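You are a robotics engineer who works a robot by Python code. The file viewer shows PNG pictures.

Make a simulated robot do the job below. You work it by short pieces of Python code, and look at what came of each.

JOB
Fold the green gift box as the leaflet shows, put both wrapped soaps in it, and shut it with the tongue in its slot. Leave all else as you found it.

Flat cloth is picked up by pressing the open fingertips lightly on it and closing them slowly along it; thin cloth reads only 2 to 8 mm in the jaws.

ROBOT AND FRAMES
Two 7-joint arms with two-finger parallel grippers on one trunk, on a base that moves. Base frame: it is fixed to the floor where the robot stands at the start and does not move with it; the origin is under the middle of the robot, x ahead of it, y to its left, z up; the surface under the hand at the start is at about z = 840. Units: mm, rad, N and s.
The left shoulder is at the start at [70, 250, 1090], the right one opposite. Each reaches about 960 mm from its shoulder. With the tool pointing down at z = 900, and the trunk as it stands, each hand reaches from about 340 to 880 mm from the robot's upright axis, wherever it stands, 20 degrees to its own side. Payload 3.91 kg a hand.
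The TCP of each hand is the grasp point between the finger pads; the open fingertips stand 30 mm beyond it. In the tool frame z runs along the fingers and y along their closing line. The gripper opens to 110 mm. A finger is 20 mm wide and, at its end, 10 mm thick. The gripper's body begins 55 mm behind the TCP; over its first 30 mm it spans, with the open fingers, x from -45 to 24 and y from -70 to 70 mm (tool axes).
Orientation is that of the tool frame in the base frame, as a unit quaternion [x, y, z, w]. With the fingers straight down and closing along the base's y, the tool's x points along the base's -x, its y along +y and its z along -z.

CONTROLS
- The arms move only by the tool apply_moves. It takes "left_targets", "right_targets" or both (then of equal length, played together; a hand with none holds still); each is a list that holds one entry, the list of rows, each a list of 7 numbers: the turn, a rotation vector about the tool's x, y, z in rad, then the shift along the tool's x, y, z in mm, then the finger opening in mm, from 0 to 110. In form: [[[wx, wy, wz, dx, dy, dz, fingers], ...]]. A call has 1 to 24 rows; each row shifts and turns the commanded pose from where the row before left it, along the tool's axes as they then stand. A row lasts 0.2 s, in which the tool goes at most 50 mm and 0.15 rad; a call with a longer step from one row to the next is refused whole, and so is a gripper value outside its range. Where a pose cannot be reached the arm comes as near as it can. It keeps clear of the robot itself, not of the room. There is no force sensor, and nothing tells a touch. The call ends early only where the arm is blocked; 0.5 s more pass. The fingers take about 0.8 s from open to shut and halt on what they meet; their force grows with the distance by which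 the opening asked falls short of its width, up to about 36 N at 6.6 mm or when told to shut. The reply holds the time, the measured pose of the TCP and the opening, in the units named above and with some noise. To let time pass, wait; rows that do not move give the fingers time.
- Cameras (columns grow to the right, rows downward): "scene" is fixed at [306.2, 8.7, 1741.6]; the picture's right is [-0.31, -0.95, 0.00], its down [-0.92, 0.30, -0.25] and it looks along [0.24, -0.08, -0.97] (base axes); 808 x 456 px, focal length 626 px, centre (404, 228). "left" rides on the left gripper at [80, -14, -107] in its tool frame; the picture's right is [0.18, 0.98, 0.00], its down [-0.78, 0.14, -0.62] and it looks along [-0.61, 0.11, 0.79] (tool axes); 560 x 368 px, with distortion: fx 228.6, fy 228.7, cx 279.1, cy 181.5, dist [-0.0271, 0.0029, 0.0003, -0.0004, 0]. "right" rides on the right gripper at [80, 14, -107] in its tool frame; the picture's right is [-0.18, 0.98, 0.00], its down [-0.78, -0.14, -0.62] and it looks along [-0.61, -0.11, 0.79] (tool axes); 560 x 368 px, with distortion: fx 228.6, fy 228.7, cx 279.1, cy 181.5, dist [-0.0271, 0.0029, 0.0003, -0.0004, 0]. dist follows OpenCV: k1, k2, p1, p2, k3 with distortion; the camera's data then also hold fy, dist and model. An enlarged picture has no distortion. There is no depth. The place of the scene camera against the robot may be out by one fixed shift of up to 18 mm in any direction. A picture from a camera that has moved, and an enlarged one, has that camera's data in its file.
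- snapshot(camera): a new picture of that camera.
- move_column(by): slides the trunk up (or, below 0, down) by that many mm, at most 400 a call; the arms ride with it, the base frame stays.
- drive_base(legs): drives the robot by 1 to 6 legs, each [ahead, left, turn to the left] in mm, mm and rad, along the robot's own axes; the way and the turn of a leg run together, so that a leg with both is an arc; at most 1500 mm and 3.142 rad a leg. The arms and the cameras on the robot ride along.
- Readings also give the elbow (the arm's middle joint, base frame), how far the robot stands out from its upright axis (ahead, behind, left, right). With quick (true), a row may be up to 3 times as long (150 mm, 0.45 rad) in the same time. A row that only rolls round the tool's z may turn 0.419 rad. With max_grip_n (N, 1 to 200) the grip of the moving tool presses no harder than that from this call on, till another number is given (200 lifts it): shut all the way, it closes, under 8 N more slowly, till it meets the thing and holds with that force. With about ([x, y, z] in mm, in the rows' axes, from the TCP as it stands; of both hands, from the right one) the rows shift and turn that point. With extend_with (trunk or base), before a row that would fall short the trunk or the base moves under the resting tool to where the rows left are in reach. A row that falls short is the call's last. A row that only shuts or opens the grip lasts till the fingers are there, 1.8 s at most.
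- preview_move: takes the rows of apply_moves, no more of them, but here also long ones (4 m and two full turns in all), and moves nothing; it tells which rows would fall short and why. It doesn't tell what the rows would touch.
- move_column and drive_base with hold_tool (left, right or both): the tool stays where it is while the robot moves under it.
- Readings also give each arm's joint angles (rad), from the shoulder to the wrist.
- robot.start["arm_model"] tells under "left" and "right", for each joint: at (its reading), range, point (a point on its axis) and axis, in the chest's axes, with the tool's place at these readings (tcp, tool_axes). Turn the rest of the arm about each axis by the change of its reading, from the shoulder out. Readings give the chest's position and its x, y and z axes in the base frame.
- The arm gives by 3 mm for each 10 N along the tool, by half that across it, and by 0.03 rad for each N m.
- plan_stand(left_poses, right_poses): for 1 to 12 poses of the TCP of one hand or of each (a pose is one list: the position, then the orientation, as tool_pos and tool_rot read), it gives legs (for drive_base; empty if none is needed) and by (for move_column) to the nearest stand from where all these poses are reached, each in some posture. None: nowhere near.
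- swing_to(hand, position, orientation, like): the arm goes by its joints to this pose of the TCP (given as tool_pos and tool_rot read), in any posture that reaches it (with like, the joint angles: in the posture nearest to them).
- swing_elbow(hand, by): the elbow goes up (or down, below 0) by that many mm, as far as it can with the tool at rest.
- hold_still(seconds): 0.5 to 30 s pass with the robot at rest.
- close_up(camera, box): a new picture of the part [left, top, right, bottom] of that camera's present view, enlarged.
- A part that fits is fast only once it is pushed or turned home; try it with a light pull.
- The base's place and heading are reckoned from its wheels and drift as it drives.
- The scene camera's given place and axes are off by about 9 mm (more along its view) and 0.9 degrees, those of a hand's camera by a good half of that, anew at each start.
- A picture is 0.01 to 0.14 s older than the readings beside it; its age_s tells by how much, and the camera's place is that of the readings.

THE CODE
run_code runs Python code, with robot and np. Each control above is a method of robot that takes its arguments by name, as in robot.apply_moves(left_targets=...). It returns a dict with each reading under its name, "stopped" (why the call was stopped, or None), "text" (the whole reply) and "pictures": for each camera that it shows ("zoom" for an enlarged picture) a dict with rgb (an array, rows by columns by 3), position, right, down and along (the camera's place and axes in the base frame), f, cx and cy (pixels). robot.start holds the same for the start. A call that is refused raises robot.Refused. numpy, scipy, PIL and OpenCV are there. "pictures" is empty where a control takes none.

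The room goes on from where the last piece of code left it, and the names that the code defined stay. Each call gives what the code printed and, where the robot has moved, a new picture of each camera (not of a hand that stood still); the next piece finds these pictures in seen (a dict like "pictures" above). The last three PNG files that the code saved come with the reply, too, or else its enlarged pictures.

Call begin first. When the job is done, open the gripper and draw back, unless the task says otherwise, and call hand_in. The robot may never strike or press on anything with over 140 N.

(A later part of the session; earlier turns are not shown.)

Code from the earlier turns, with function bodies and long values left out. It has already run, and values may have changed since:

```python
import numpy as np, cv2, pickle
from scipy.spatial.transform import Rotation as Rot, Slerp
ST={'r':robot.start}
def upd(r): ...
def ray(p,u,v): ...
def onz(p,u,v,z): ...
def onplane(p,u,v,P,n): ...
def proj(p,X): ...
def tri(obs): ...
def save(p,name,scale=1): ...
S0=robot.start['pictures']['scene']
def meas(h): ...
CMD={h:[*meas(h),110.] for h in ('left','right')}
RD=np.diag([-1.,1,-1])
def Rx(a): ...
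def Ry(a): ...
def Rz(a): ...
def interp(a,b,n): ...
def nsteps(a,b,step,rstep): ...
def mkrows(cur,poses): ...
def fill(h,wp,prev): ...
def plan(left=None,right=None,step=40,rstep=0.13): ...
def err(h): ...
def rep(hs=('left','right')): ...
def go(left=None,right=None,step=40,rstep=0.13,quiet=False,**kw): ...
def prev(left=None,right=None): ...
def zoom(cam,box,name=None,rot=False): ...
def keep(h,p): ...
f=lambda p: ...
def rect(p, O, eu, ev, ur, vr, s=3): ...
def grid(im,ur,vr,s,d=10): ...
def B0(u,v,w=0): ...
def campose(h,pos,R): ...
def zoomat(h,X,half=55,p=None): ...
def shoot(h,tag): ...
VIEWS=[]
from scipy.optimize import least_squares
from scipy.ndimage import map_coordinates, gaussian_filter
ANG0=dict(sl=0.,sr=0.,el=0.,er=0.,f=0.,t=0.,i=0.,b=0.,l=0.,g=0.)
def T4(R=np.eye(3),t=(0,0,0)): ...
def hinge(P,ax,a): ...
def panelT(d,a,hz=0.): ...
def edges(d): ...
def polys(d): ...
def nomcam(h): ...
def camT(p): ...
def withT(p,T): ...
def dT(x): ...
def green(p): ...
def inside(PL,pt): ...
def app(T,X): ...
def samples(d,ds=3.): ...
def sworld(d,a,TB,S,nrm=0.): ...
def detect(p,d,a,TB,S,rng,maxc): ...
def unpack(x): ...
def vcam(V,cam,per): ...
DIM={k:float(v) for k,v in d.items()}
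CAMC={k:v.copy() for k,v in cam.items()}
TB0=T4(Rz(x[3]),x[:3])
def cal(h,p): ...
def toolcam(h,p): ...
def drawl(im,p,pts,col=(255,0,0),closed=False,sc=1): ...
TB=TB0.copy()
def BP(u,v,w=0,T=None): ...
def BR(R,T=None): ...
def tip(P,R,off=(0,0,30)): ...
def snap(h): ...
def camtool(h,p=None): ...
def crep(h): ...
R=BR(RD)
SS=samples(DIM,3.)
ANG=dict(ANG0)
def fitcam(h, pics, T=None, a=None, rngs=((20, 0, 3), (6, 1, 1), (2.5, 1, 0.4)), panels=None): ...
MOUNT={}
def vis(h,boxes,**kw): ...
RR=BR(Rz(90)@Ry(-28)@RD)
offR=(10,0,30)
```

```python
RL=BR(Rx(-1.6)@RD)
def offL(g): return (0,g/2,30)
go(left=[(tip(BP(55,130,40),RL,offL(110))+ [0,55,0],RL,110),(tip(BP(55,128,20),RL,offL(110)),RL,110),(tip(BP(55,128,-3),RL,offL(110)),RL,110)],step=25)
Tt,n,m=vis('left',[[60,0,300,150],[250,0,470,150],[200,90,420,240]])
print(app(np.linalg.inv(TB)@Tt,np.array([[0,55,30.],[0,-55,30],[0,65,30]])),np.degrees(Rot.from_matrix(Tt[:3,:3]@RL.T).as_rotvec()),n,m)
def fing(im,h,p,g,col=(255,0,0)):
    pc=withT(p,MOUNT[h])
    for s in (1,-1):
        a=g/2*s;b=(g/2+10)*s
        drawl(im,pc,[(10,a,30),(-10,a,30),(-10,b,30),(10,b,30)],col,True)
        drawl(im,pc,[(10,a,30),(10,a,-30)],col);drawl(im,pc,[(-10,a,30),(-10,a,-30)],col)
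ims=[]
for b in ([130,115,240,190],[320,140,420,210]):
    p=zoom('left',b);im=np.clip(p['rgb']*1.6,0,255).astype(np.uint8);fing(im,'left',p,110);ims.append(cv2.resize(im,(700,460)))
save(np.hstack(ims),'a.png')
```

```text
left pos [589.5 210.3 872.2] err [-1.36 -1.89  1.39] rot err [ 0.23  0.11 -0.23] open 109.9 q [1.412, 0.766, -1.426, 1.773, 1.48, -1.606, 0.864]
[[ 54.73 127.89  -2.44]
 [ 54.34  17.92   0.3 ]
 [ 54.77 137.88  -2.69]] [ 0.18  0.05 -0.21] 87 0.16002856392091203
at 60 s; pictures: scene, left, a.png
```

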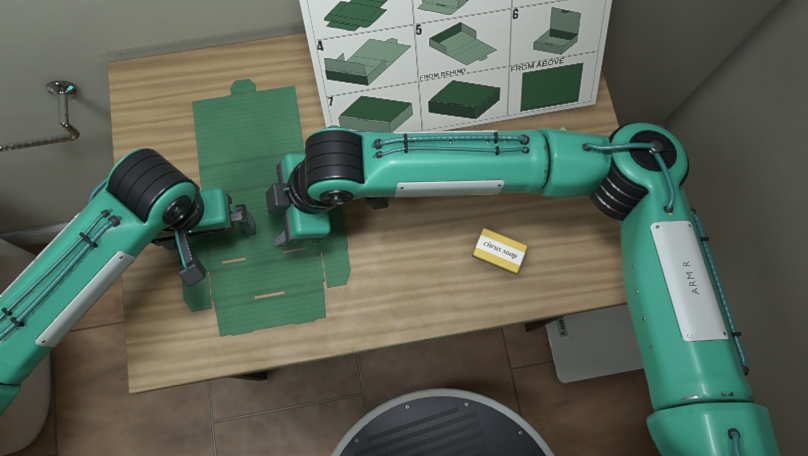

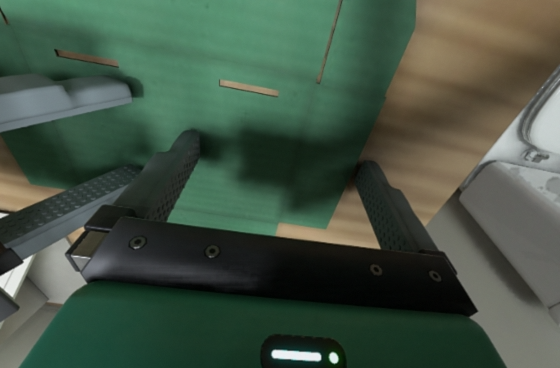

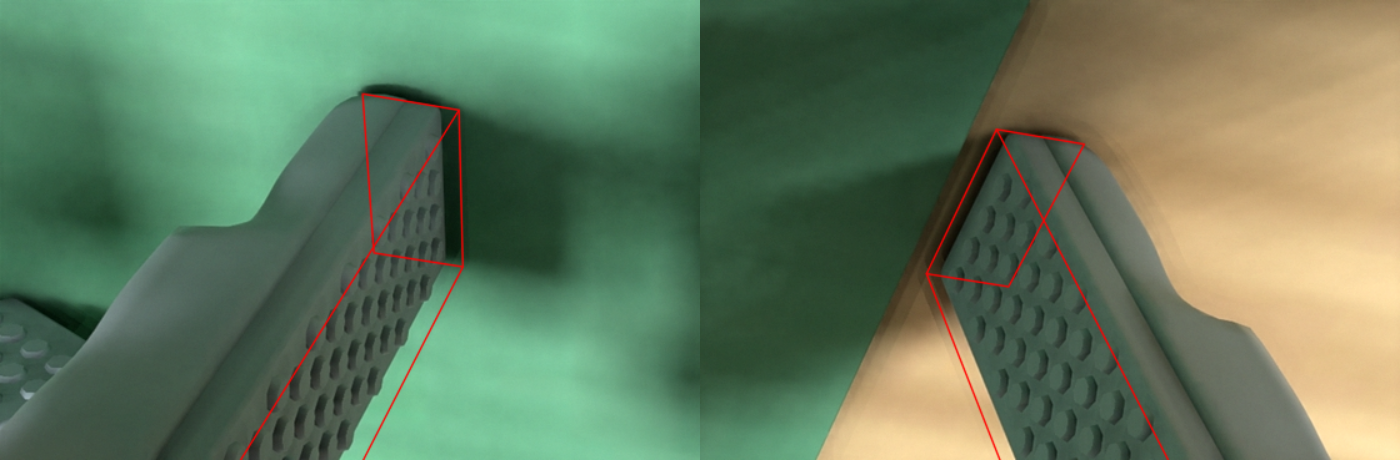

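```python
def Lp(v,w,g=110,u=55,R=None):
    R=RL if R is None else R
    return (tip(BP(u,v,w),R,offL(g)),R,g)
go(left=[Lp(126,-4.0),Lp(124,-4.0),Lp(122.0,-4.0)],step=2,quiet=True)
Tt,n,m=vis('left',[[60,0,300,150],[250,0,470,150],[200,90,420,240]])
print(app(np.linalg.inv(TB)@Tt,np.array([[0,55,30.]])),n,m)
rad=122.0-81.5
go(left=[Lp(81.5+rad*np.cos(a),-3.3+42.2*np.sin(a)) for a in np.radians([0,2,4,7,10,13,16,20])],step=5)
p=zoom('left',[250,60,450,220],'a.png'); zoom('right',[200,150,360,255],'b.png')
```

```text
[[ 54.75 123.76  -2.56]] 97 0.1779848124387476
left pos [588.1 200.9 885. ] err [-1.66 -2.92  0.06] rot err [-0.01  0.01 -0.23] open 109.9 q [1.428, 0.754, -1.412, 1.78, 1.496, -1.628, 0.883]
at 63 s; pictures: scene, left, a.png, b.png
```

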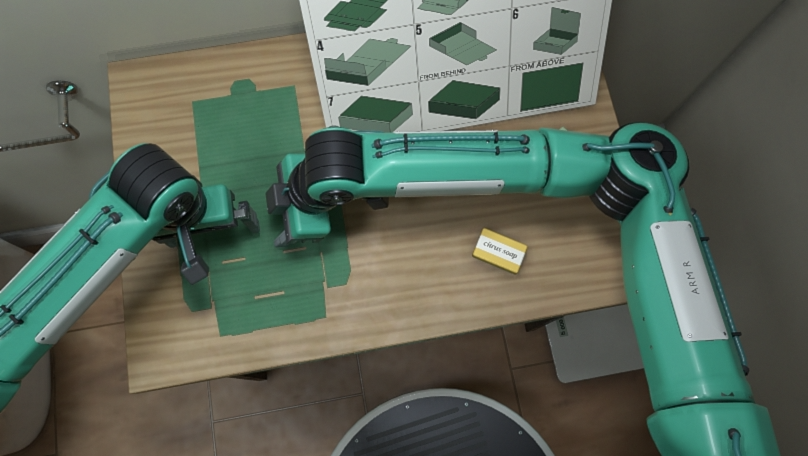

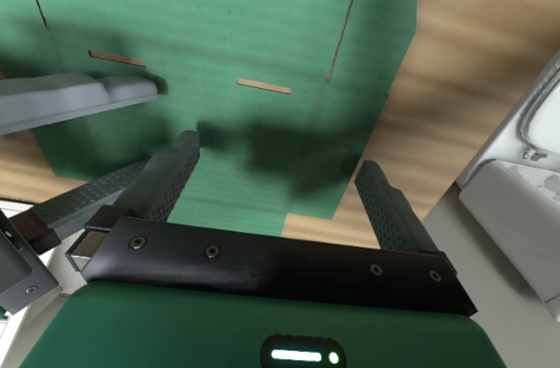

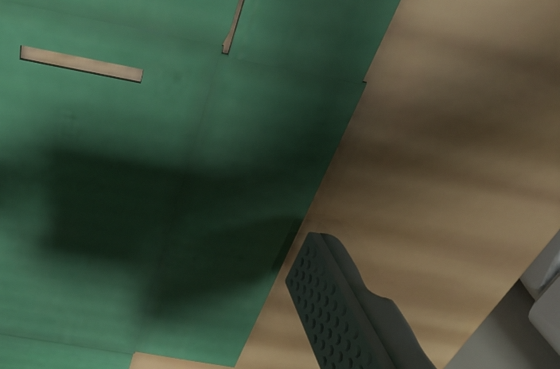

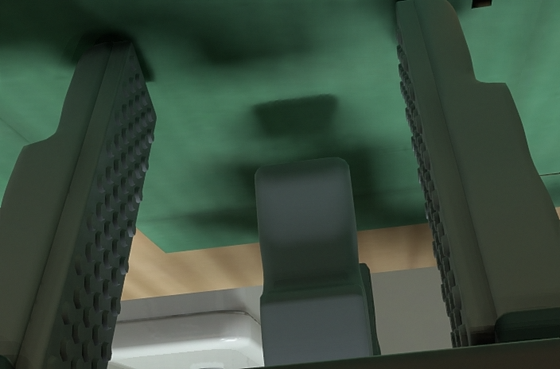

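```python
def fitgen(obs,T,a,free=(),camsig=(1,.25),tsig=(5,5,1,.3,.3,2),rngs=((15,0,3),(6,1,1),(2.5,1,.4)),panels=None,asig=15):
    # obs: list of (hand, pics, T_cam_prior). returns box pose, angles, camera poses
    E=edges(DIM);S=SS if panels is None else SS[[E[int(k)][0] in panels for k in SS[:,0]]]
    nf=len(free);y=np.zeros(6+nf+6*len(obs))
    sg=np.array(list(tsig)+[asig]*nf+sum([([camsig[0]]*3+[camsig[1]]*3) if h!='scene' else [.05]*3+[.005]*3 for h,_,_ in obs],[]),float)
    def un(y):
        aa=dict(a); aa.update({k:a[k]+y[6+i] for i,k in enumerate(free)})
        return T@dT(y[:6]),aa,[o[2]@dT(y[6+nf+6*i:12+nf+6*i]) for i,o in enumerate(obs)]
    for rng,maxc,fs in rngs:
        Tb,aa,C=un(y)
        OB=[[detect(withT(p,c),DIM,aa,Tb,S,rng,maxc) if green(p) is not None else 0 for p in o[1]] for o,c in zip(obs,C)]
        def res(y):
            Tb,aa,C=un(y);X,_=sworld(DIM,aa,Tb,S)
            R=np.concatenate([np.sum((proj(withT(p,c),X[o[:,0].astype(int)])-o[:,1:3])*o[:,3:5],1) for ob,c,oo in zip(obs,C,OB) for p,o in zip(ob[1],oo) if len(o)])
            return np.concatenate([np.sign(R)*np.sqrt(np.log1p((R/fs)**2)),y/sg])
        s=least_squares(res,y,max_nfev=15,x_scale=sg);y=s.x
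    return (*un(y),sum(len(o) for oo in OB for o in oo),np.median(abs(s.fun[:-len(y)]))*fs)
def cmdcam(h): return T4(CMD[h][1],CMD[h][0])@MOUNT[h]
def lookL():
    pics=[zoom('left',b) for b in [[60,0,300,150],[250,0,470,150],[230,100,420,230]]]
    Tb,aa,C,n,m=fitgen([('left',pics,cmdcam('left'))],TB,ANG,('sl',),tsig=(.01,)*3+(.001,)*3,asig=5)
    Tt=C[0]@np.linalg.inv(MOUNT['left']); print('tip',app(np.linalg.inv(TB)@Tt,np.array([0,CMD['left'][2]/2,30.])),'sl',round(aa['sl'],2),n,round(m,2)); ANG['sl']=aa['sl']; return pics
RL=BR(Rx(-1.0)@RD)
go(left=[Lp(128,12),Lp(128,-2),Lp(127,-4)],step=8,quiet=True); lookL()
for v,w in [(125,-4),(124,-4),(123,-4),(122,-4),(121,-4),(121,-3),(121,-2),(121,-1),(121,0),(121,2)]:
    go(left=[Lp(v,w)],quiet=True); print(v,w,end=' '); pics=lookL()
save(pics[1],'a.png')
```

```text
tip [ 54.12 128.01  -2.41] sl 0.46 76 0.14
125 -4 tip [ 54.47 126.56  -2.4 ] sl 0.49 81 0.18
124 -4 tip [ 54.52 126.4   -2.31] sl 0.6 73 0.15
123 -4 tip [ 54.79 125.2   -2.39] sl 0.53 81 0.18
122 -4 tip [ 54.93 123.78  -2.43] sl 0.51 85 0.15
121 -4 tip [ 54.95 123.68  -2.36] sl 0.5 84 0.15
121 -3 tip [ 54.95 123.63  -2.3 ] sl 0.59 81 0.16
121 -2 tip [ 54.67 123.76  -1.39] sl 1.43 87 0.16
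121 -1 tip [ 54.39 122.8    0.26] sl 1.29 98 0.15
121 0 tip [ 54.37 122.82   0.22] sl 1.29 94 0.12
121 2 tip [ 54.56 122.68   3.45] sl 1.24 90 0.14
at 70 s; pictures: scene, left, a.png
```

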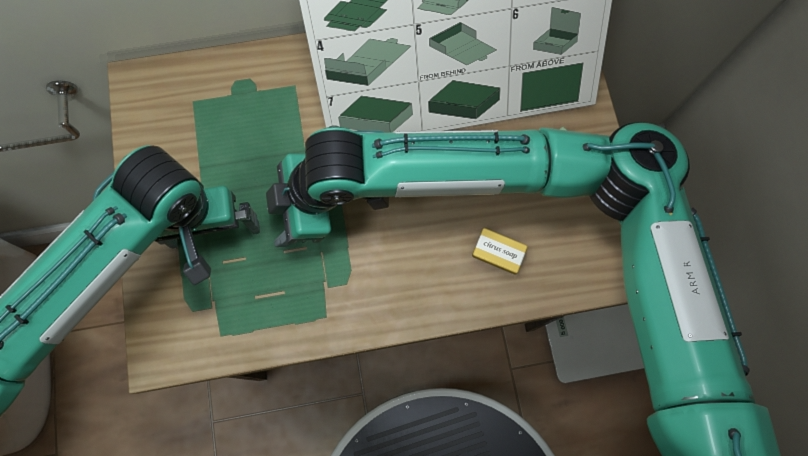

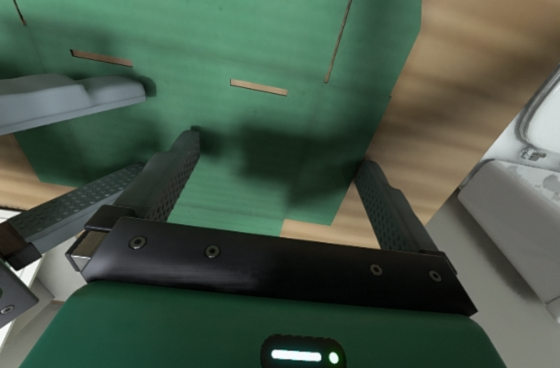

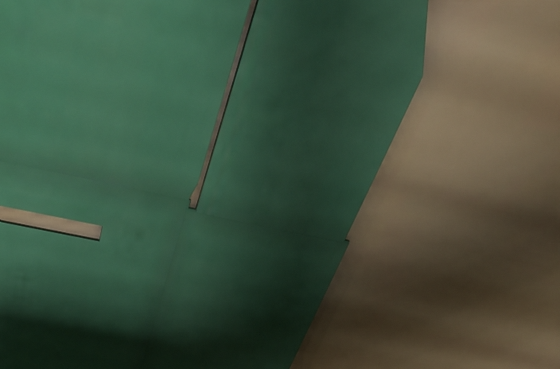

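```python
go(right=[(tip(BP(55,-35,-5.5),RR,offR),RR,50)],quiet=True)
go(left=[Lp(128,6),Lp(128,-2),Lp(127,-4)],step=8,quiet=True); lookL()
for v,w in [(122,-4),(119,-4),(119,-2),(119,0),(119,2),(118.8,5)]:
    go(left=[Lp(v,w)],step=1,quiet=True); print(v,w,end=' '); pics=lookL()
save(pics[1],'a.png')
```

```text
tip [ 53.39 128.95  -2.38] sl 1.3 74 0.17
122 -4 tip [ 54.25 123.75  -2.43] sl 1.26 93 0.21
119 -4 tip [ 54.33 118.75  -2.65] sl 1.51 45 0.23
119 -2 tip [ 54.17 123.51  -0.91] sl 3.23 79 0.18
119 0 tip [ 54.16 123.32   1.41] sl 6.33 85 0.16
119 2 tip [ 54.14 123.05   3.85] sl 9.57 86 0.18
118.8 5 tip [ 54.1 122.7   6.1] sl 12.59 87 0.16
at 76 s; pictures: scene, a.png
```

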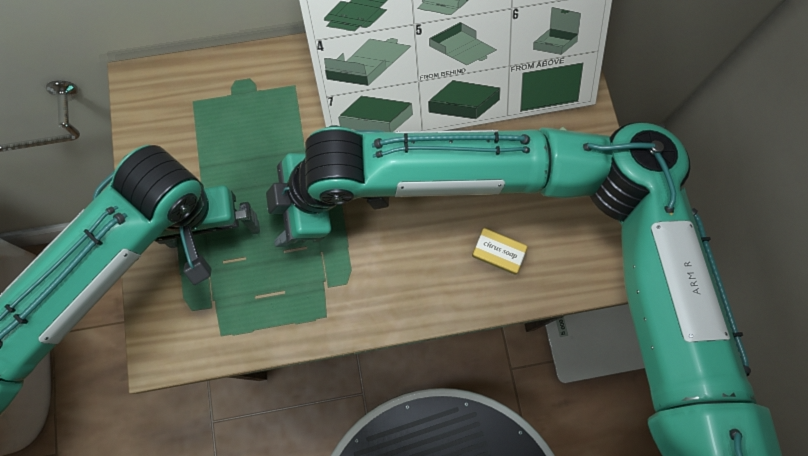

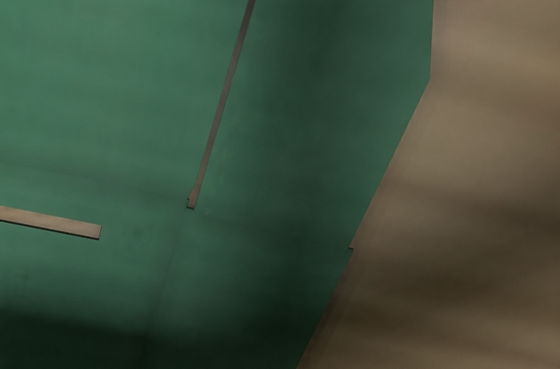

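```python
def arcL(a): a=np.radians(a); return Lp(81.5+42.2*np.cos(a)-1.7-2.2*np.cos(a),-4.2+42.2*np.sin(a))
for seg in ([15,18,21,24,27,30],[34,38,42,46],[50,55,60]):
    go(left=[arcL(a) for a in seg],step=5,quiet=True); ANG['sl']=seg[-1]; pics=lookL()
save(pics[1],'a.png'); zoom('right',[180,150,380,265],'b.png')
```

```text
tip [ 54.08 117.84  19.36] sl 32.71 94 0.17
tip [ 54.07 110.36  28.55] sl 49.17 93 0.16
tip [ 53.65 101.55  34.04] sl 64.09 88 0.15
at 80 s; pictures: scene, left, a.png, b.png
```

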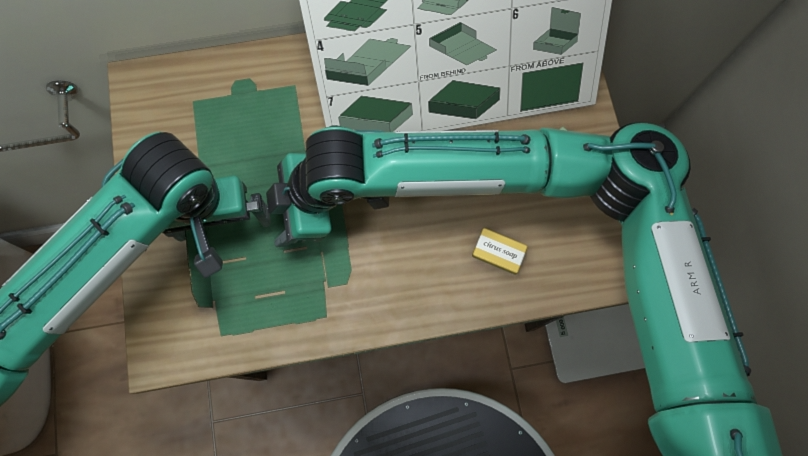

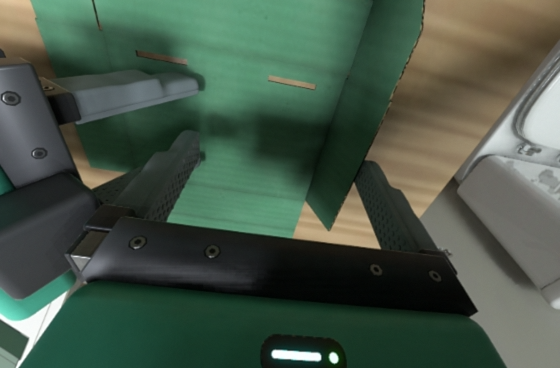

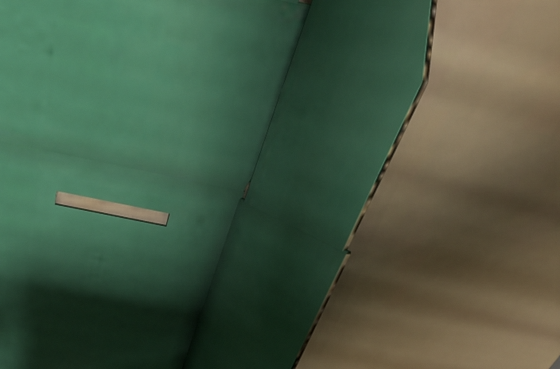

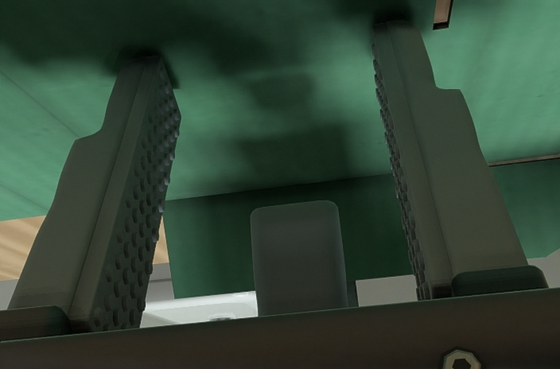

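```python
go(left=[Lp(108,28),Lp(116,22),Lp(128,18)],step=4,quiet=True)
def drawbox(im,p,T,a,col=(255,0,0),panels=None,sc=1):
    PT=panelT(DIM,a)
    for k,pl in polys(DIM).items():
        if panels and k not in panels: continue
        P=np.array([(u,v,0) for u,v in pl],float); P=np.vstack([np.linspace(P[i],P[(i+1)%len(P)],6) for i in range(len(P))])
        X=app(T@PT[k],P)
        if np.min((X-p['position'])@p['along'])>15: drawl(im,p,X,col,True,sc)
    for k,u0,u1,v0,v1 in (('base',DIM['s0'],DIM['s1'],DIM['t0'],DIM['t1']),('base',DIM['s0'],DIM['s1'],-DIM['t0'],-DIM['t1']),('t',-DIM['Hf']-DIM['q0'],-DIM['Hf']-DIM['q1'],-DIM['qw'],DIM['qw'])):
        if panels and k not in panels: continue
        X=app(T@PT[k],np.array([(u0,v0,0),(u0,v1,0),(u1,v1,0),(u1,v0,0)]))
        if np.min((X-p['position'])@p['along'])>15: drawl(im,p,X,col,True,sc)
def hang(p,uv,hp,hax,flat,rad,T=None):
    # angle at which a point at distance rad from a hinge (point hp, axis hax, flat direction) projects nearest to pixel uv
    T=TB if T is None else T
    A=np.arange(-20,200,0.1); X=np.array(hp)+rad*Rot.from_rotvec(np.radians(A)[:,None]*np.array(hax,float)).apply(flat)
    e=np.linalg.norm(proj(p,app(T,X))-uv,axis=1); return A[e.argmin()],e.min()
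p=zoom('left',[200,0,480,240]); pc=withT(p,cmdcam('left')); im=cv2.resize(p['rgb'],None,fx=2,fy=2,interpolation=cv2.INTER_CUBIC)
for a_,c in ((30,(255,0,0)),(40,(255,255,0)),(50,(0,255,255)),(60,(255,0,255))):
    drawbox(im,pc,TB,{**ANG,'sl':a_},c,('sl','el'),2)
save(im,'a.png')
```

```text
at 82 s; pictures: scene, left, a.png
```

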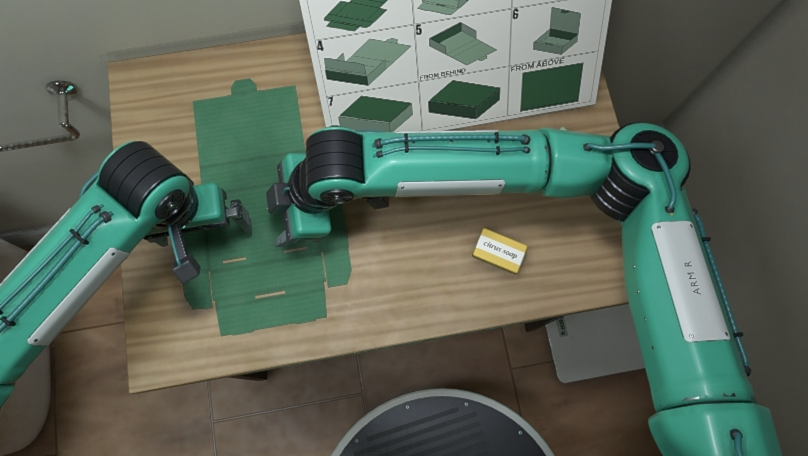

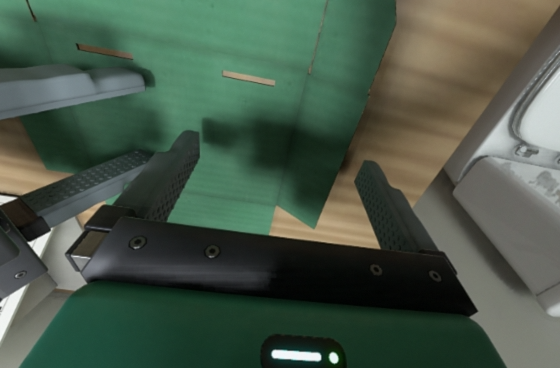

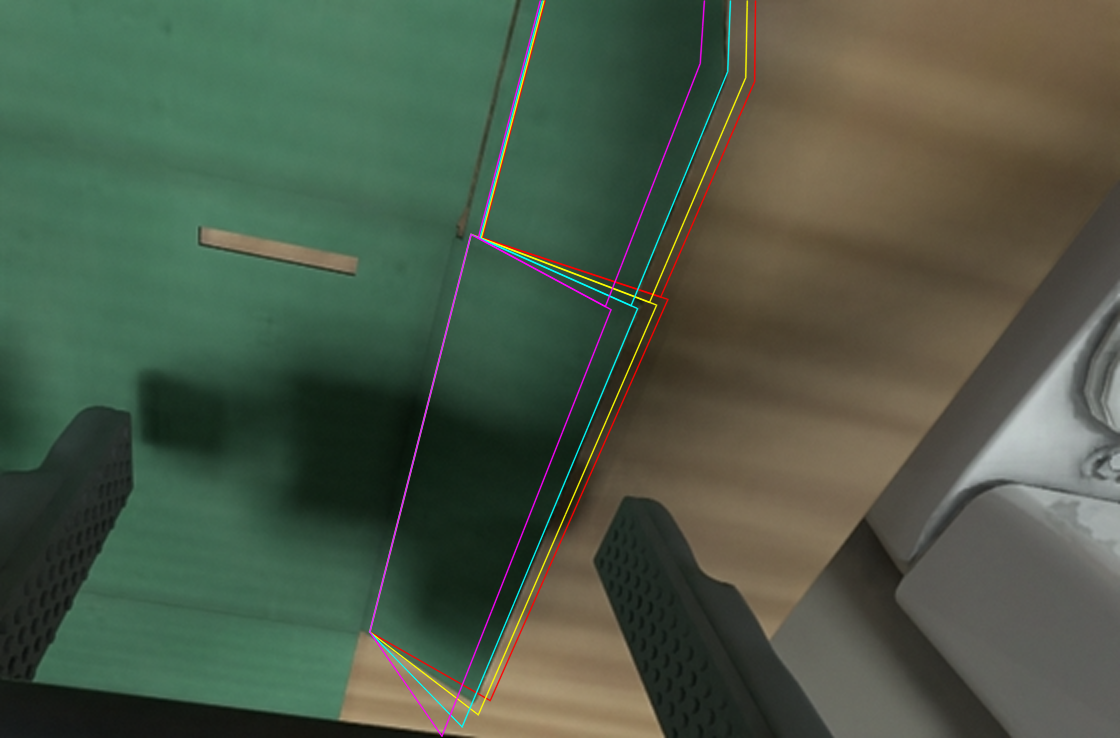

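```python
ANG['sl']=37; lookL()
RL0=BR(RD)
def Lc(v,w,u=55,R=None):
    R=RL0 if R is None else R
    return (tip(BP(u,v-1.7,w-2),R,(0,-10,30)),R,0)
go(left=[Lp(135,55)],quiet=True)
go(left=[Lc(128,55),Lc(128,55),Lc(128,55),Lc(128,55),Lc(128,15)],step=25,quiet=True)
def wallpt(a,w): # v of the wall's outer face at height w
    a=np.radians(a); return 81.5+(w+0.7)/np.tan(a)+0.75/np.sin(a)
go(left=[Lc(116,17),Lc(110,22),Lc(103,27),Lc(95,30),Lc(83,30),Lc(wallpt(105,30),30),Lc(wallpt(115,28),28)],step=5,quiet=True)
ANG['sl']=115
p=zoom('left',[60,0,400,240]); pc=withT(p,cmdcam('left')); im=cv2.resize(p['rgb'],None,fx=2,fy=2,interpolation=cv2.INTER_CUBIC); drawbox(im,pc,TB,ANG,sc=2); save(im,'a.png')
go(left=[Lc(85,30),Lc(100,30),Lc(115,30)],step=8,quiet=True)
ANG['sl']=88
p=zoom('left',[60,0,400,240]); pc=withT(p,cmdcam('left')); im=cv2.resize(p['rgb'],None,fx=2,fy=2,interpolation=cv2.INTER_CUBIC); drawbox(im,pc,TB,ANG,sc=2); save(im,'b.png')
```

```text
tip [ 54.34 130.85  20.31] sl 35.67 77 0.18
at 91 s; pictures: scene, left, a.png, b.png
```

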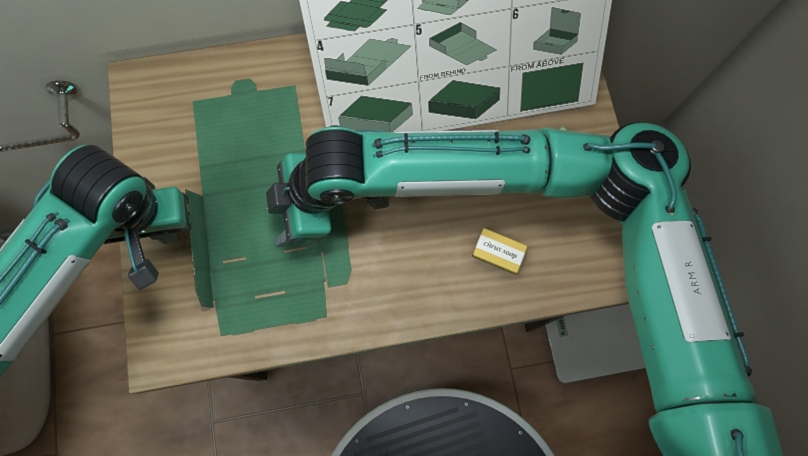

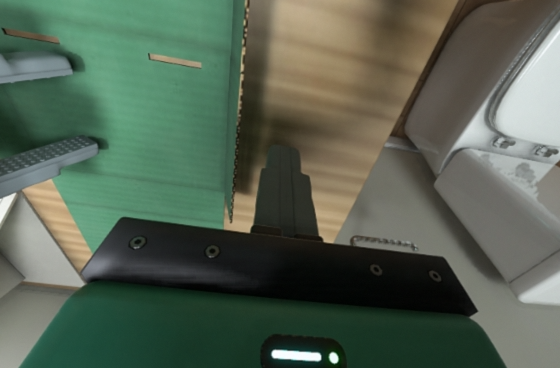

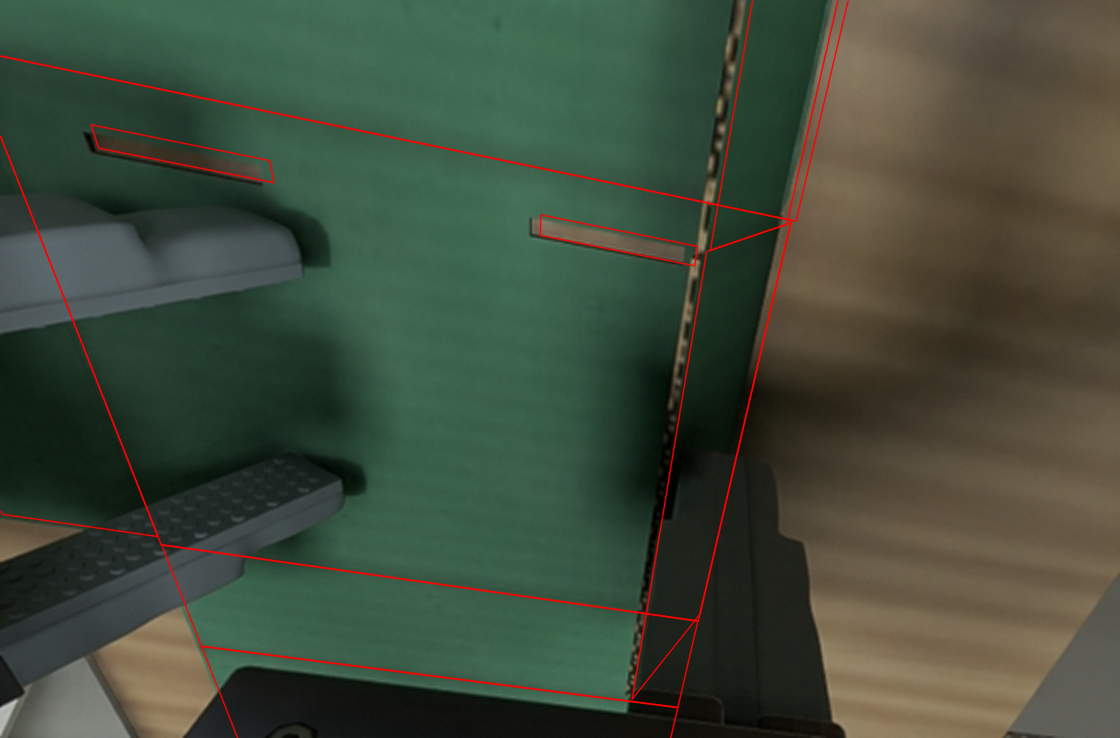

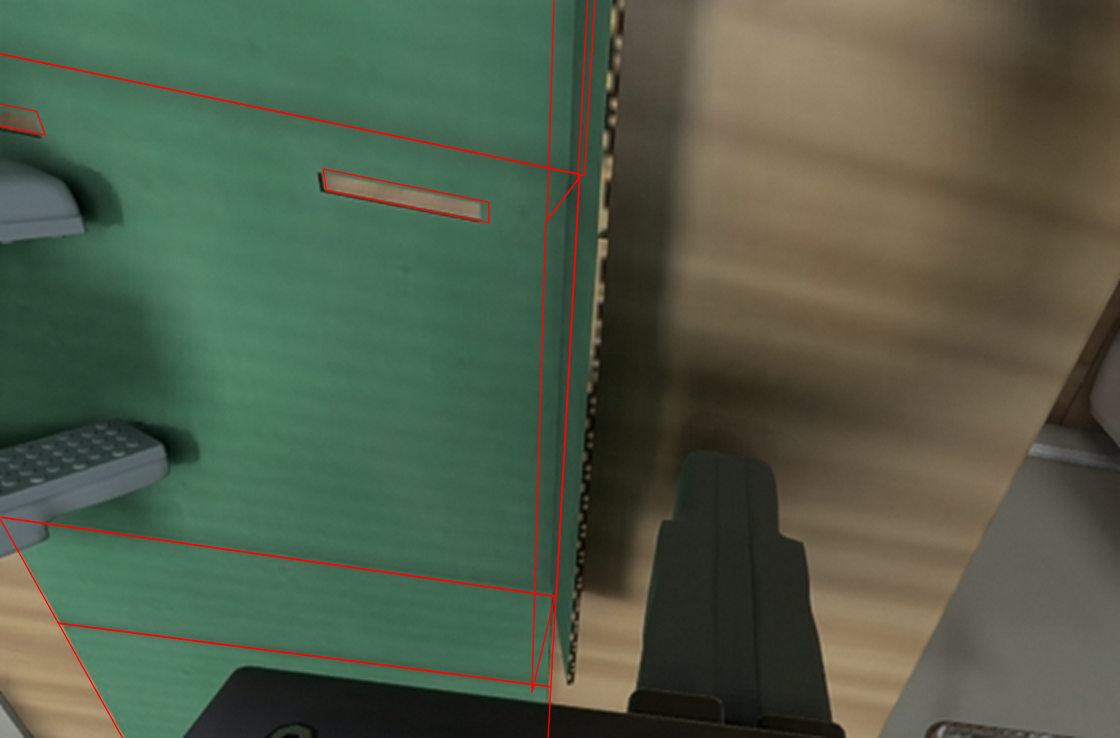

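```python
TH=1.5
_pT=panelT
def panelT(d,a,hz=-TH/2): return _pT(d,a,hz)
def green(p):
    if 'G' not in p:
        a=gaussian_filter(np.array(p['rgb'],float),(0.7,0.7,0)); p['G']=160*(a[...,1]-a[...,0])/(a[...,1]+a[...,0]+15)
    return p['G']
def sworld2(d,a,TB,S,cpos,nrm=0.):
    E=edges(d);T=panelT(d,a);k=S[:,0].astype(int)
    A=np.array([e[1] for e in E],float)[k];B=np.array([e[2] for e in E],float)[k]
    P=A+(B-A)*S[:,1:2]+nrm*S[:,2:4]; TT=np.array([TB@T[e[0]] for e in E])[k]
    X=np.einsum('nij,nj->ni',TT[:,:3,:2],P)+TT[:,:3,3]; N=TT[:,:3,2]
    back=np.sum((cpos-X)*N,1)<0
    return X-TH*N*back[:,None], np.einsum('nij,nj->ni',TT[:,:3,:2],B-A)
def occluded(X,cpos,d,a,TB):
    PT=panelT(d,a);oc=np.zeros(len(X),bool)
    for k,pl in polys(d).items():
        Ti=np.linalg.inv(TB@PT[k]);x=app(Ti,X);c=app(Ti,cpos);z0=-TH/2
        t=(z0-c[2])/(x[:,2]-c[2]+1e-9);q=c+(x-c)*t[:,None]
        m=(t>0)&(t<1)&(abs(x[:,2]-z0)>2.5);pl=np.array(pl,np.float32)
        for i in np.where(m&~oc)[0]: oc[i]=cv2.pointPolygonTest(pl,(float(q[i,0]),float(q[i,1])),True)>-1.5
    return oc
def detect(p,d,a,TB,S,rng,maxc):
    cp=np.array(p['position']);X,Dn=sworld2(d,a,TB,S,cp);Xo,_=sworld2(d,a,TB,S,cp,0.5)
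    q=proj(p,X);tq=proj(p,X+Dn*0.01)-q;tq/=np.linalg.norm(tq,axis=1)[:,None];n=np.stack([tq[:,1],-tq[:,0]],1)
    n*=np.sign(np.sum(n*(proj(p,Xo)-q),1))[:,None]
    G=green(p);H,W=G.shape;out=[];ts=np.arange(-rng-4,rng+4.01,0.5)
    ok=(S[:,4]<=maxc)&(q[:,0]>8)&(q[:,0]<W-8)&(q[:,1]>8)&(q[:,1]<H-8)&((X-cp)@p['along']>20)
    idx=np.where(ok)[0]; idx=idx[~occluded(X[idx],cp,d,a,TB)]
    for i in idx:
        pts=q[i]+ts[:,None]*n[i]; g=map_coordinates(G,[pts[:,1],pts[:,0]],order=1,mode='nearest')
        c=np.where((g[:-1]>22)&(g[1:]<=22))[0]; c=c[(c>=8)&(c<len(g)-8)]
        if len(c)==0: continue
        j=c[np.argmin(abs(ts[c]))]; gi=np.mean(g[j-8:j-4])
        if gi<27 or g[j:j+8].min()>12: continue
        thr=gi*0.55; jj=[m for m in range(j-5,j+5) if g[m]>thr>=g[m+1]]
        if not jj: continue
        m=jj[0]; t=ts[m]+0.5*(g[m]-thr)/(g[m]-g[m+1])
        out.append((i,*(q[i]+t*n[i]),*n[i]))
    return np.array(out).reshape(-1,5)
def fitgen(obs,T,a,free=(),camsig=(1.2,.25),tsig=(5,5,1,.3,.3,2),rngs=((18,0,4),(7,1,1.5),(3,1,.5)),panels=None,asig=15):
    E=edges(DIM);S=SS if panels is None else SS[[E[int(k)][0] in panels for k in SS[:,0]]]
    nf=len(free);y=np.zeros(6+nf+6*len(obs))
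    sg=np.array(list(tsig)+[asig]*nf+sum([([camsig[0]]*3+[camsig[1]]*3) if h!='scene' else [.3]*3+[.02]*3 for h,_,_ in obs],[]),float)
    def un(y):
        aa=dict(a); aa.update({k:float(a[k]+y[6+i]) for i,k in enumerate(free)})
        return T@dT(y[:6]),aa,[o[2]@dT(y[6+nf+6*i:12+nf+6*i]) for i,o in enumerate(obs)]
    for rng,maxc,fs in rngs:
        Tb,aa,C=un(y)
        OB=[[detect(withT(p,c),DIM,aa,Tb,S,rng,maxc) if green(p) is not None else 0 for p in o[1]] for o,c in zip(obs,C)]
        def res(y):
            Tb,aa,C=un(y);R=[np.zeros(1)]
            for ob,c,oo in zip(obs,C,OB):
                X,_=sworld2(DIM,aa,Tb,S,c[:3,3])
                R+=[np.sum((proj(withT(p,c),X[o[:,0].astype(int)])-o[:,1:3])*o[:,3:5],1) for p,o in zip(ob[1],oo) if len(o)]
            R=np.concatenate(R)
            return np.concatenate([np.sign(R)*np.sqrt(np.log1p((R/fs)**2)),y/sg])
        s=least_squares(res,y,max_nfev=15,x_scale=sg);y=s.x
    return (*un(y),sum(len(o) for oo in OB for o in oo),np.median(abs(s.fun[:-len(y)]))*fs)
def pose_str(T): 
    e=Rot.from_matrix(T[:3,:3]).as_euler('ZYX',degrees=True); return 'pos %s yaw %.2f pitch %.2f roll %.2f'%(T[:3,3],*e)
def boxes_for(h,T,pts,half):
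    p0={'position':0}
    p=snap(h); pc=withT(p,cmdcam(h)) if h!='scene' else cal(h,p); H,W=p['rgb'].shape[:2]; hh=half*H/W; B=[]
    for q in proj(pc,app(T,np.array(pts,float))):
        x=np.clip(q[0],half,W-half); y=np.clip(q[1],hh,H-hh); B.append([x-half,y-hh,x+half,y+hh])
    return B
SCT=camT(S0)@dT(CAMC['scene'])
def look(spec,free=(),move=False,name='a.png',tsig=None,commit=True,draw=True,**kw):
    # spec: {camera: [boxes]}
    global TB,ANG,LAST
    obs=[(h,[zoom(h,b) for b in bs],SCT if h=='scene' else cmdcam(h)) for h,bs in spec.items()]
    Tb,aa,C,n,m=fitgen(obs,TB,ANG,free,tsig=tsig or ((5,5,.3,.2,.2,2) if move else (.01,)*3+(.001,)*3),**kw)
    print({k:round(aa[k],1) for k in free},pose_str(Tb) if move else '','n',n,'res %.2f'%m)
    LAST={}
    ims=[]
    for (h,pics,_),c in zip(obs,C):
        if h!='scene':
            Tt=c@np.linalg.inv(MOUNT[h]); LAST[h+'T']=Tt; print('  ',h,'actual-cmd (box axes)',Tb[:3,:3].T@(Tt[:3,3]-CMD[h][0]),'tip',app(np.linalg.inv(Tb)@Tt,np.array([0,0,30.])))
        LAST[h]=[withT(p,c) for p in pics]
        for p in LAST[h]:
            sc=800/p['rgb'].shape[1]; im=cv2.resize(p['rgb'],None,fx=sc,fy=sc,interpolation=cv2.INTER_CUBIC)
            if draw: drawbox(im,p,Tb,aa,sc=sc)
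            o=np.zeros((530,800,3),np.uint8); o[:min(530,im.shape[0])]=im[:530,:800]; ims.append(o)
    if len(ims)>1 and len(ims)%2: ims.append(ims[0]*0)
    if name: save(np.vstack([np.hstack(ims[i:i+2]) for i in range(0,len(ims),2)]),name)
    if commit: TB,ANG=Tb,aa
    return Tb,aa
ANG['sl']=76
look({'left':[[20,0,280,170],[130,100,330,230]],'scene':[[165,230,360,345],[165,70,360,215]]},('sl','el'),move=True);
```

```text
{'sl': 72.9, 'el': -0.4} pos [526.94 143.86 842.02] yaw -7.39 pitch -0.04 roll -0.04 n 527 res 0.12
   left actual-cmd (box axes) [-0.64  0.07  3.51] tip [ 54.15 125.54  31.83]
at 91 s; pictures: a.png
```

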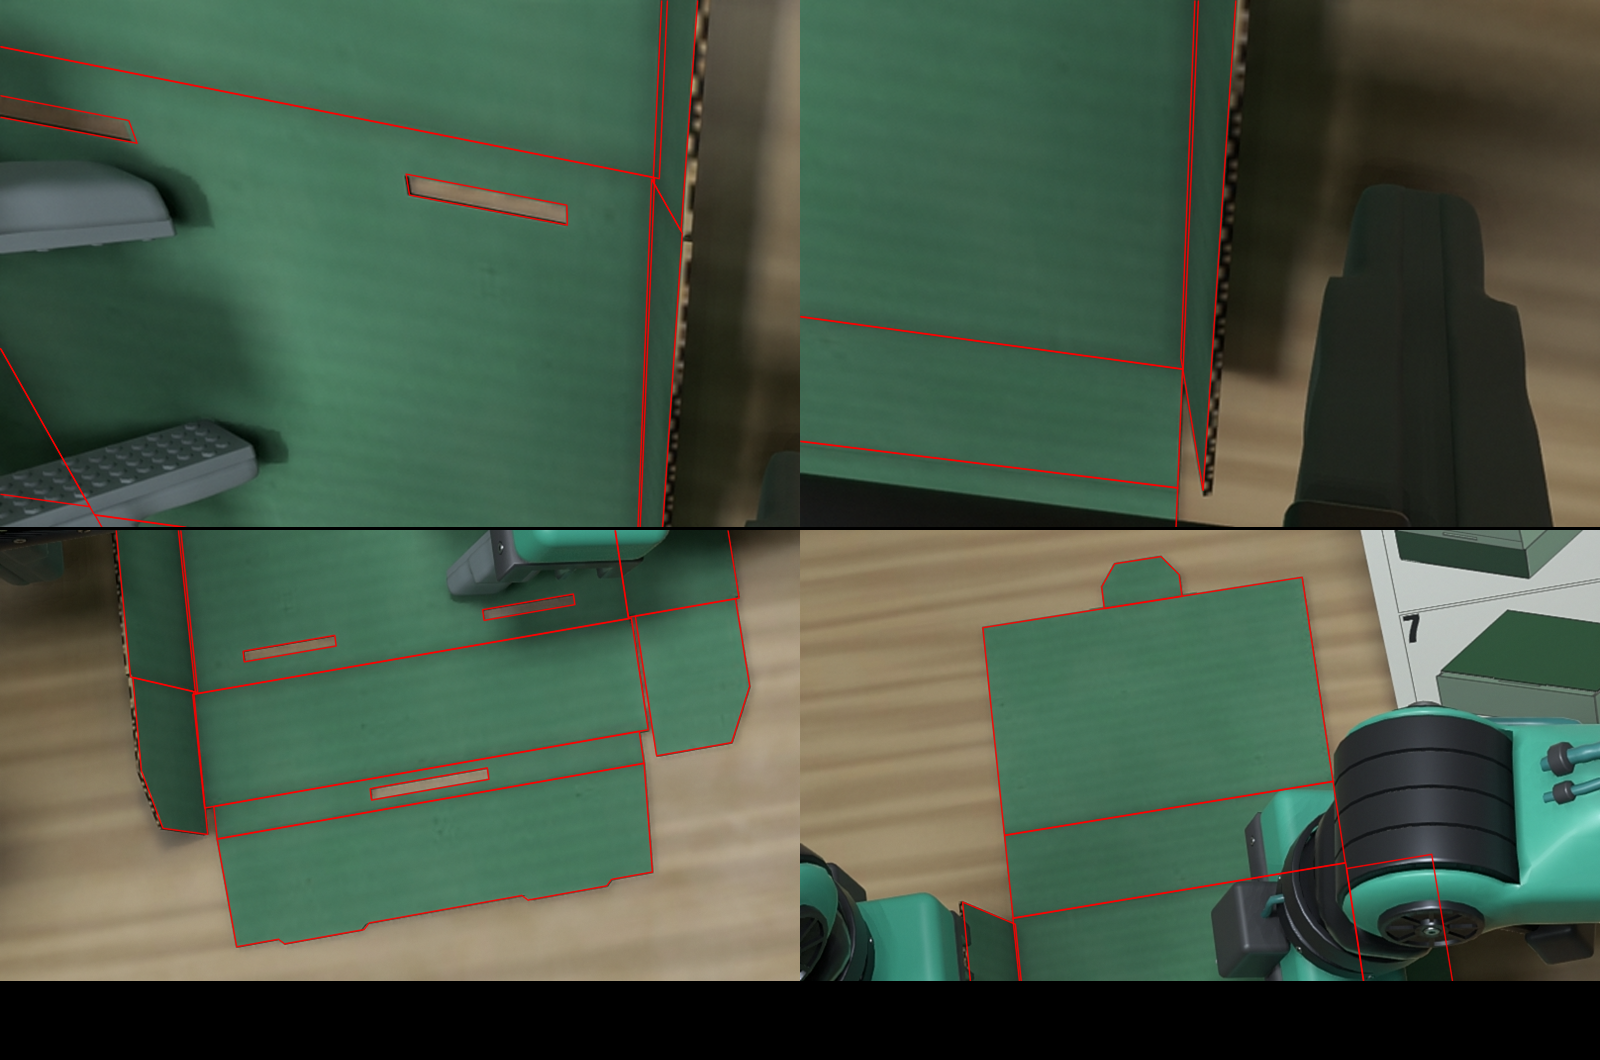

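```python
def Lc(v,w,u=55,R=None):
    R=RL0 if R is None else R
    return (tip(BP(u,v,w-2.5),R,(0,-10,30)),R,0)
def wallc(a,r=33,s=1):
    a=np.radians(a); return (s*(81.5+r*np.cos(a)+0.75*np.sin(a)), -0.75+r*np.sin(a)-0.75*np.cos(a))
go(left=[Lc(100,31)]+[Lc(*wallc(a)) for a in (75,85,95,105,115,122,128,134)],step=8,quiet=True)
ANG['sl']=134
look({'left':[[40,0,300,170],[130,100,380,240]]},('sl',),name='b.png');
go(left=[Lc(*wallc(a)) for a in (120,105,90,75)]+[Lc(115,32)],step=10,quiet=True)
ANG['sl']=89
look({'left':[[20,0,280,170],[130,100,330,230]],'scene':[[165,230,360,345],[165,70,360,215]]},('sl',),move=True);
```

```text
{'sl': 132.2}  n 112 res 0.28
   left actual-cmd (box axes) [0.25 0.37 1.85] tip [55.3  69.53 22.87]
{'sl': 86.6} pos [527.02 143.98 841.82] yaw -7.39 pitch -0.06 roll -0.01 n 531 res 0.13
   left actual-cmd (box axes) [-0.62 -0.2   2.84] tip [ 54.5  125.08  32.45]
at 95 s; pictures: scene, b.png, a.png
```

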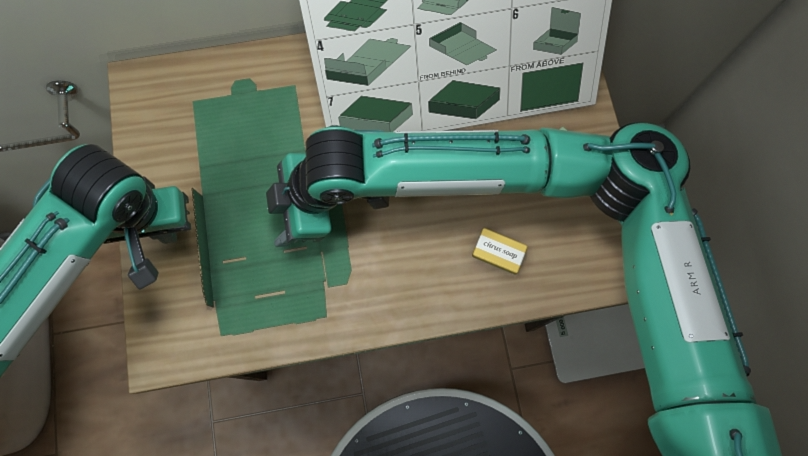

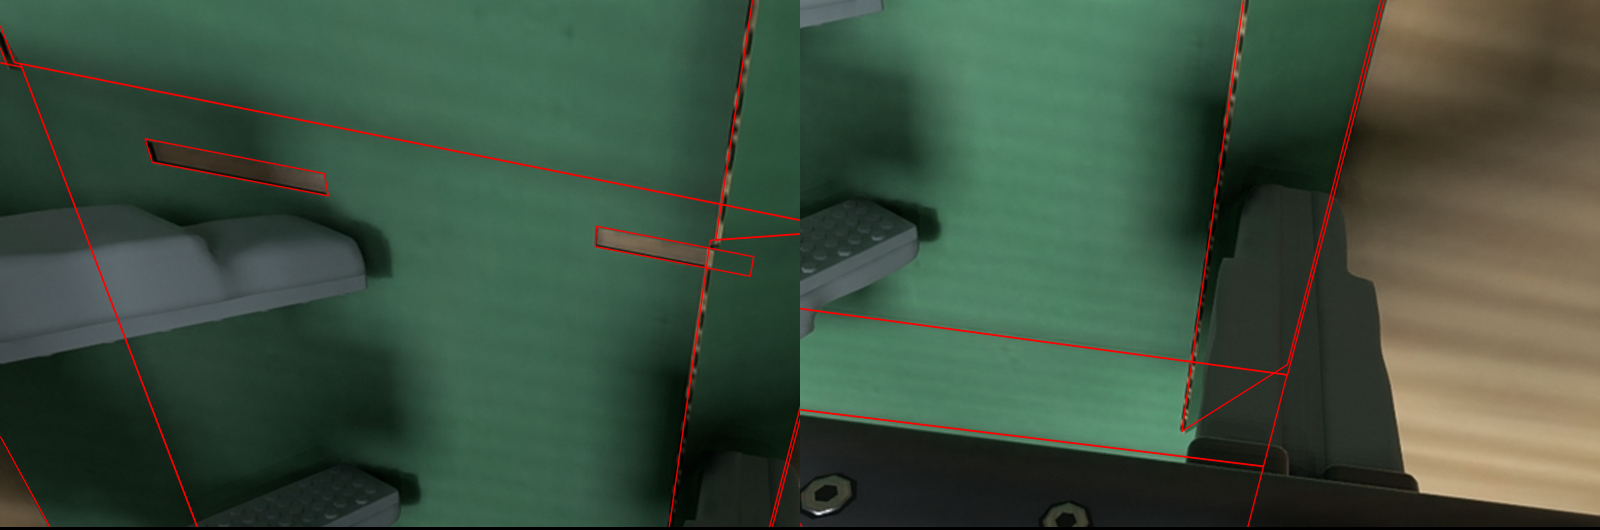

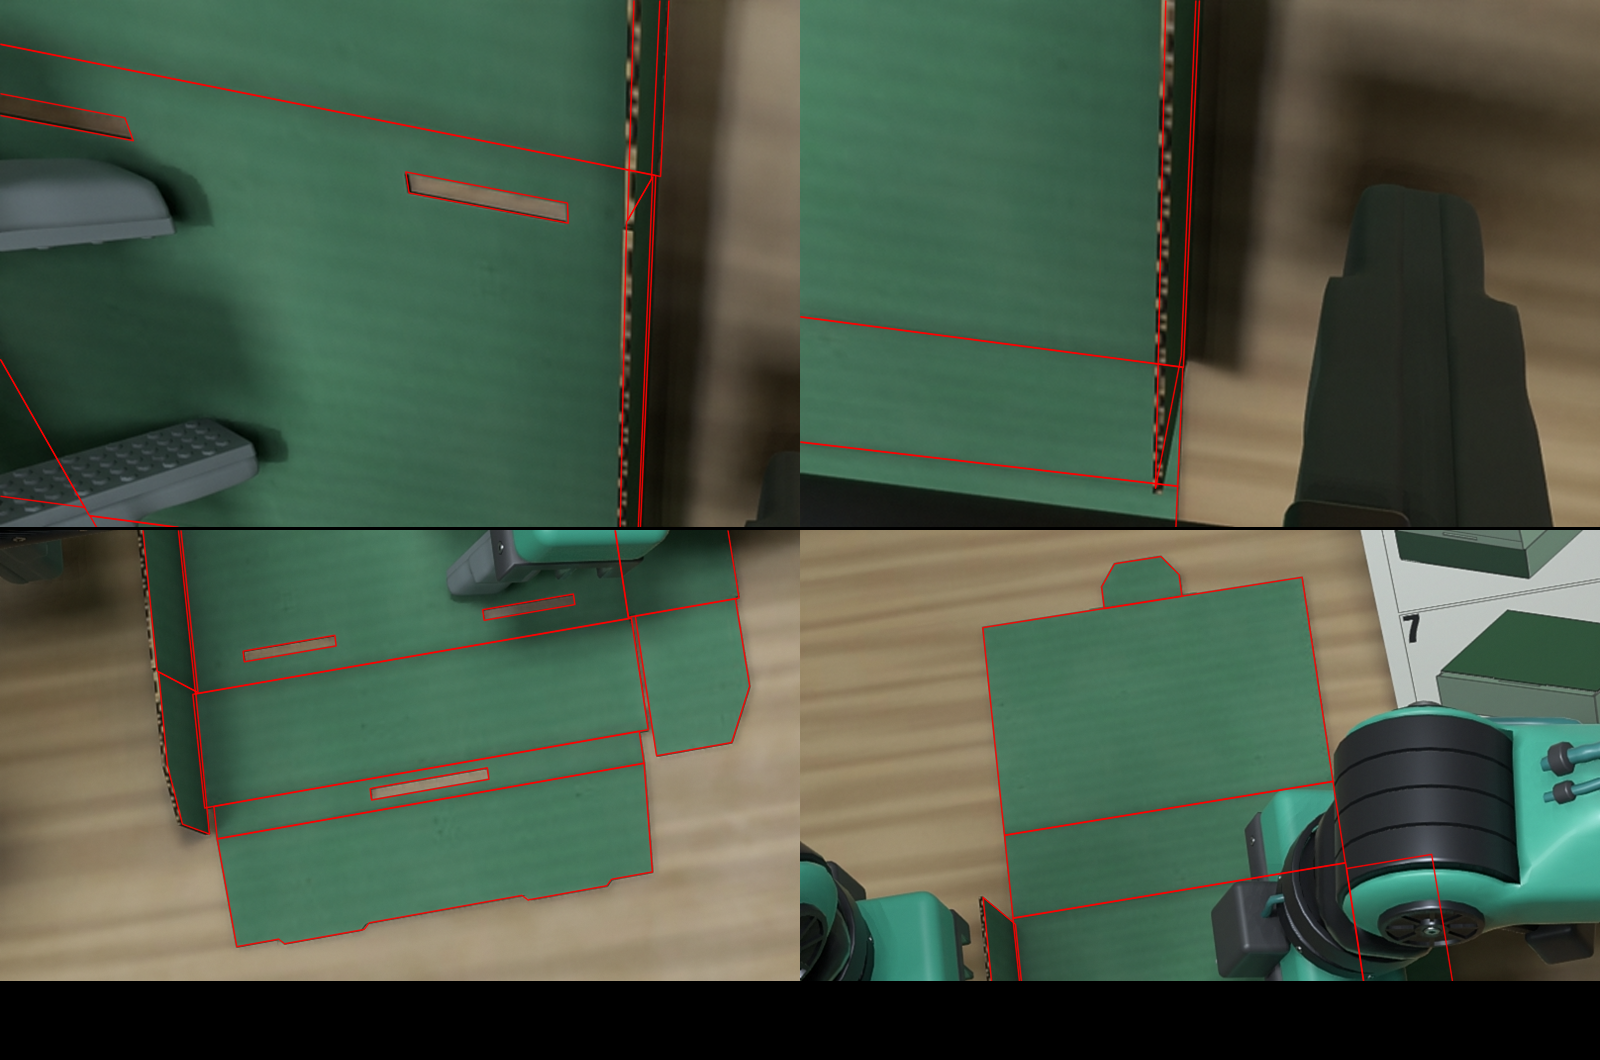

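```python
upd(robot.hold_still(seconds=15))
specL={'left':[[20,0,280,170],[130,100,330,230]],'scene':[[165,230,360,345]]}
look(specL,('sl',),name=None);
go(left=[Lc(95,32)]+[Lc(*wallc(a)) for a in (85,95,105,115,125,133,140)],step=8,quiet=True)
ANG['sl']=138
look({'left':[[40,0,300,170],[130,100,380,240]]},('sl',),name=None);
go(left=[Lc(*wallc(a)) for a in (120,105,90,75)]+[Lc(115,32)],step=10,quiet=True)
ANG['sl']=91
look(specL,('sl',));
```

```text
{'sl': 86.6}  n 353 res 0.16
   left actual-cmd (box axes) [-0.75 -0.4   2.32] tip [ 54.32 124.88  31.93]
{'sl': 138.6}  n 107 res 0.28
   left actual-cmd (box axes) [-0.36  0.24  1.27] tip [54.66 67.04 19.81]
{'sl': 94.6}  n 352 res 0.15
   left actual-cmd (box axes) [-0.28 -0.2   2.38] tip [ 54.8  125.02  31.88]
at 115 s; pictures: scene, a.png
```

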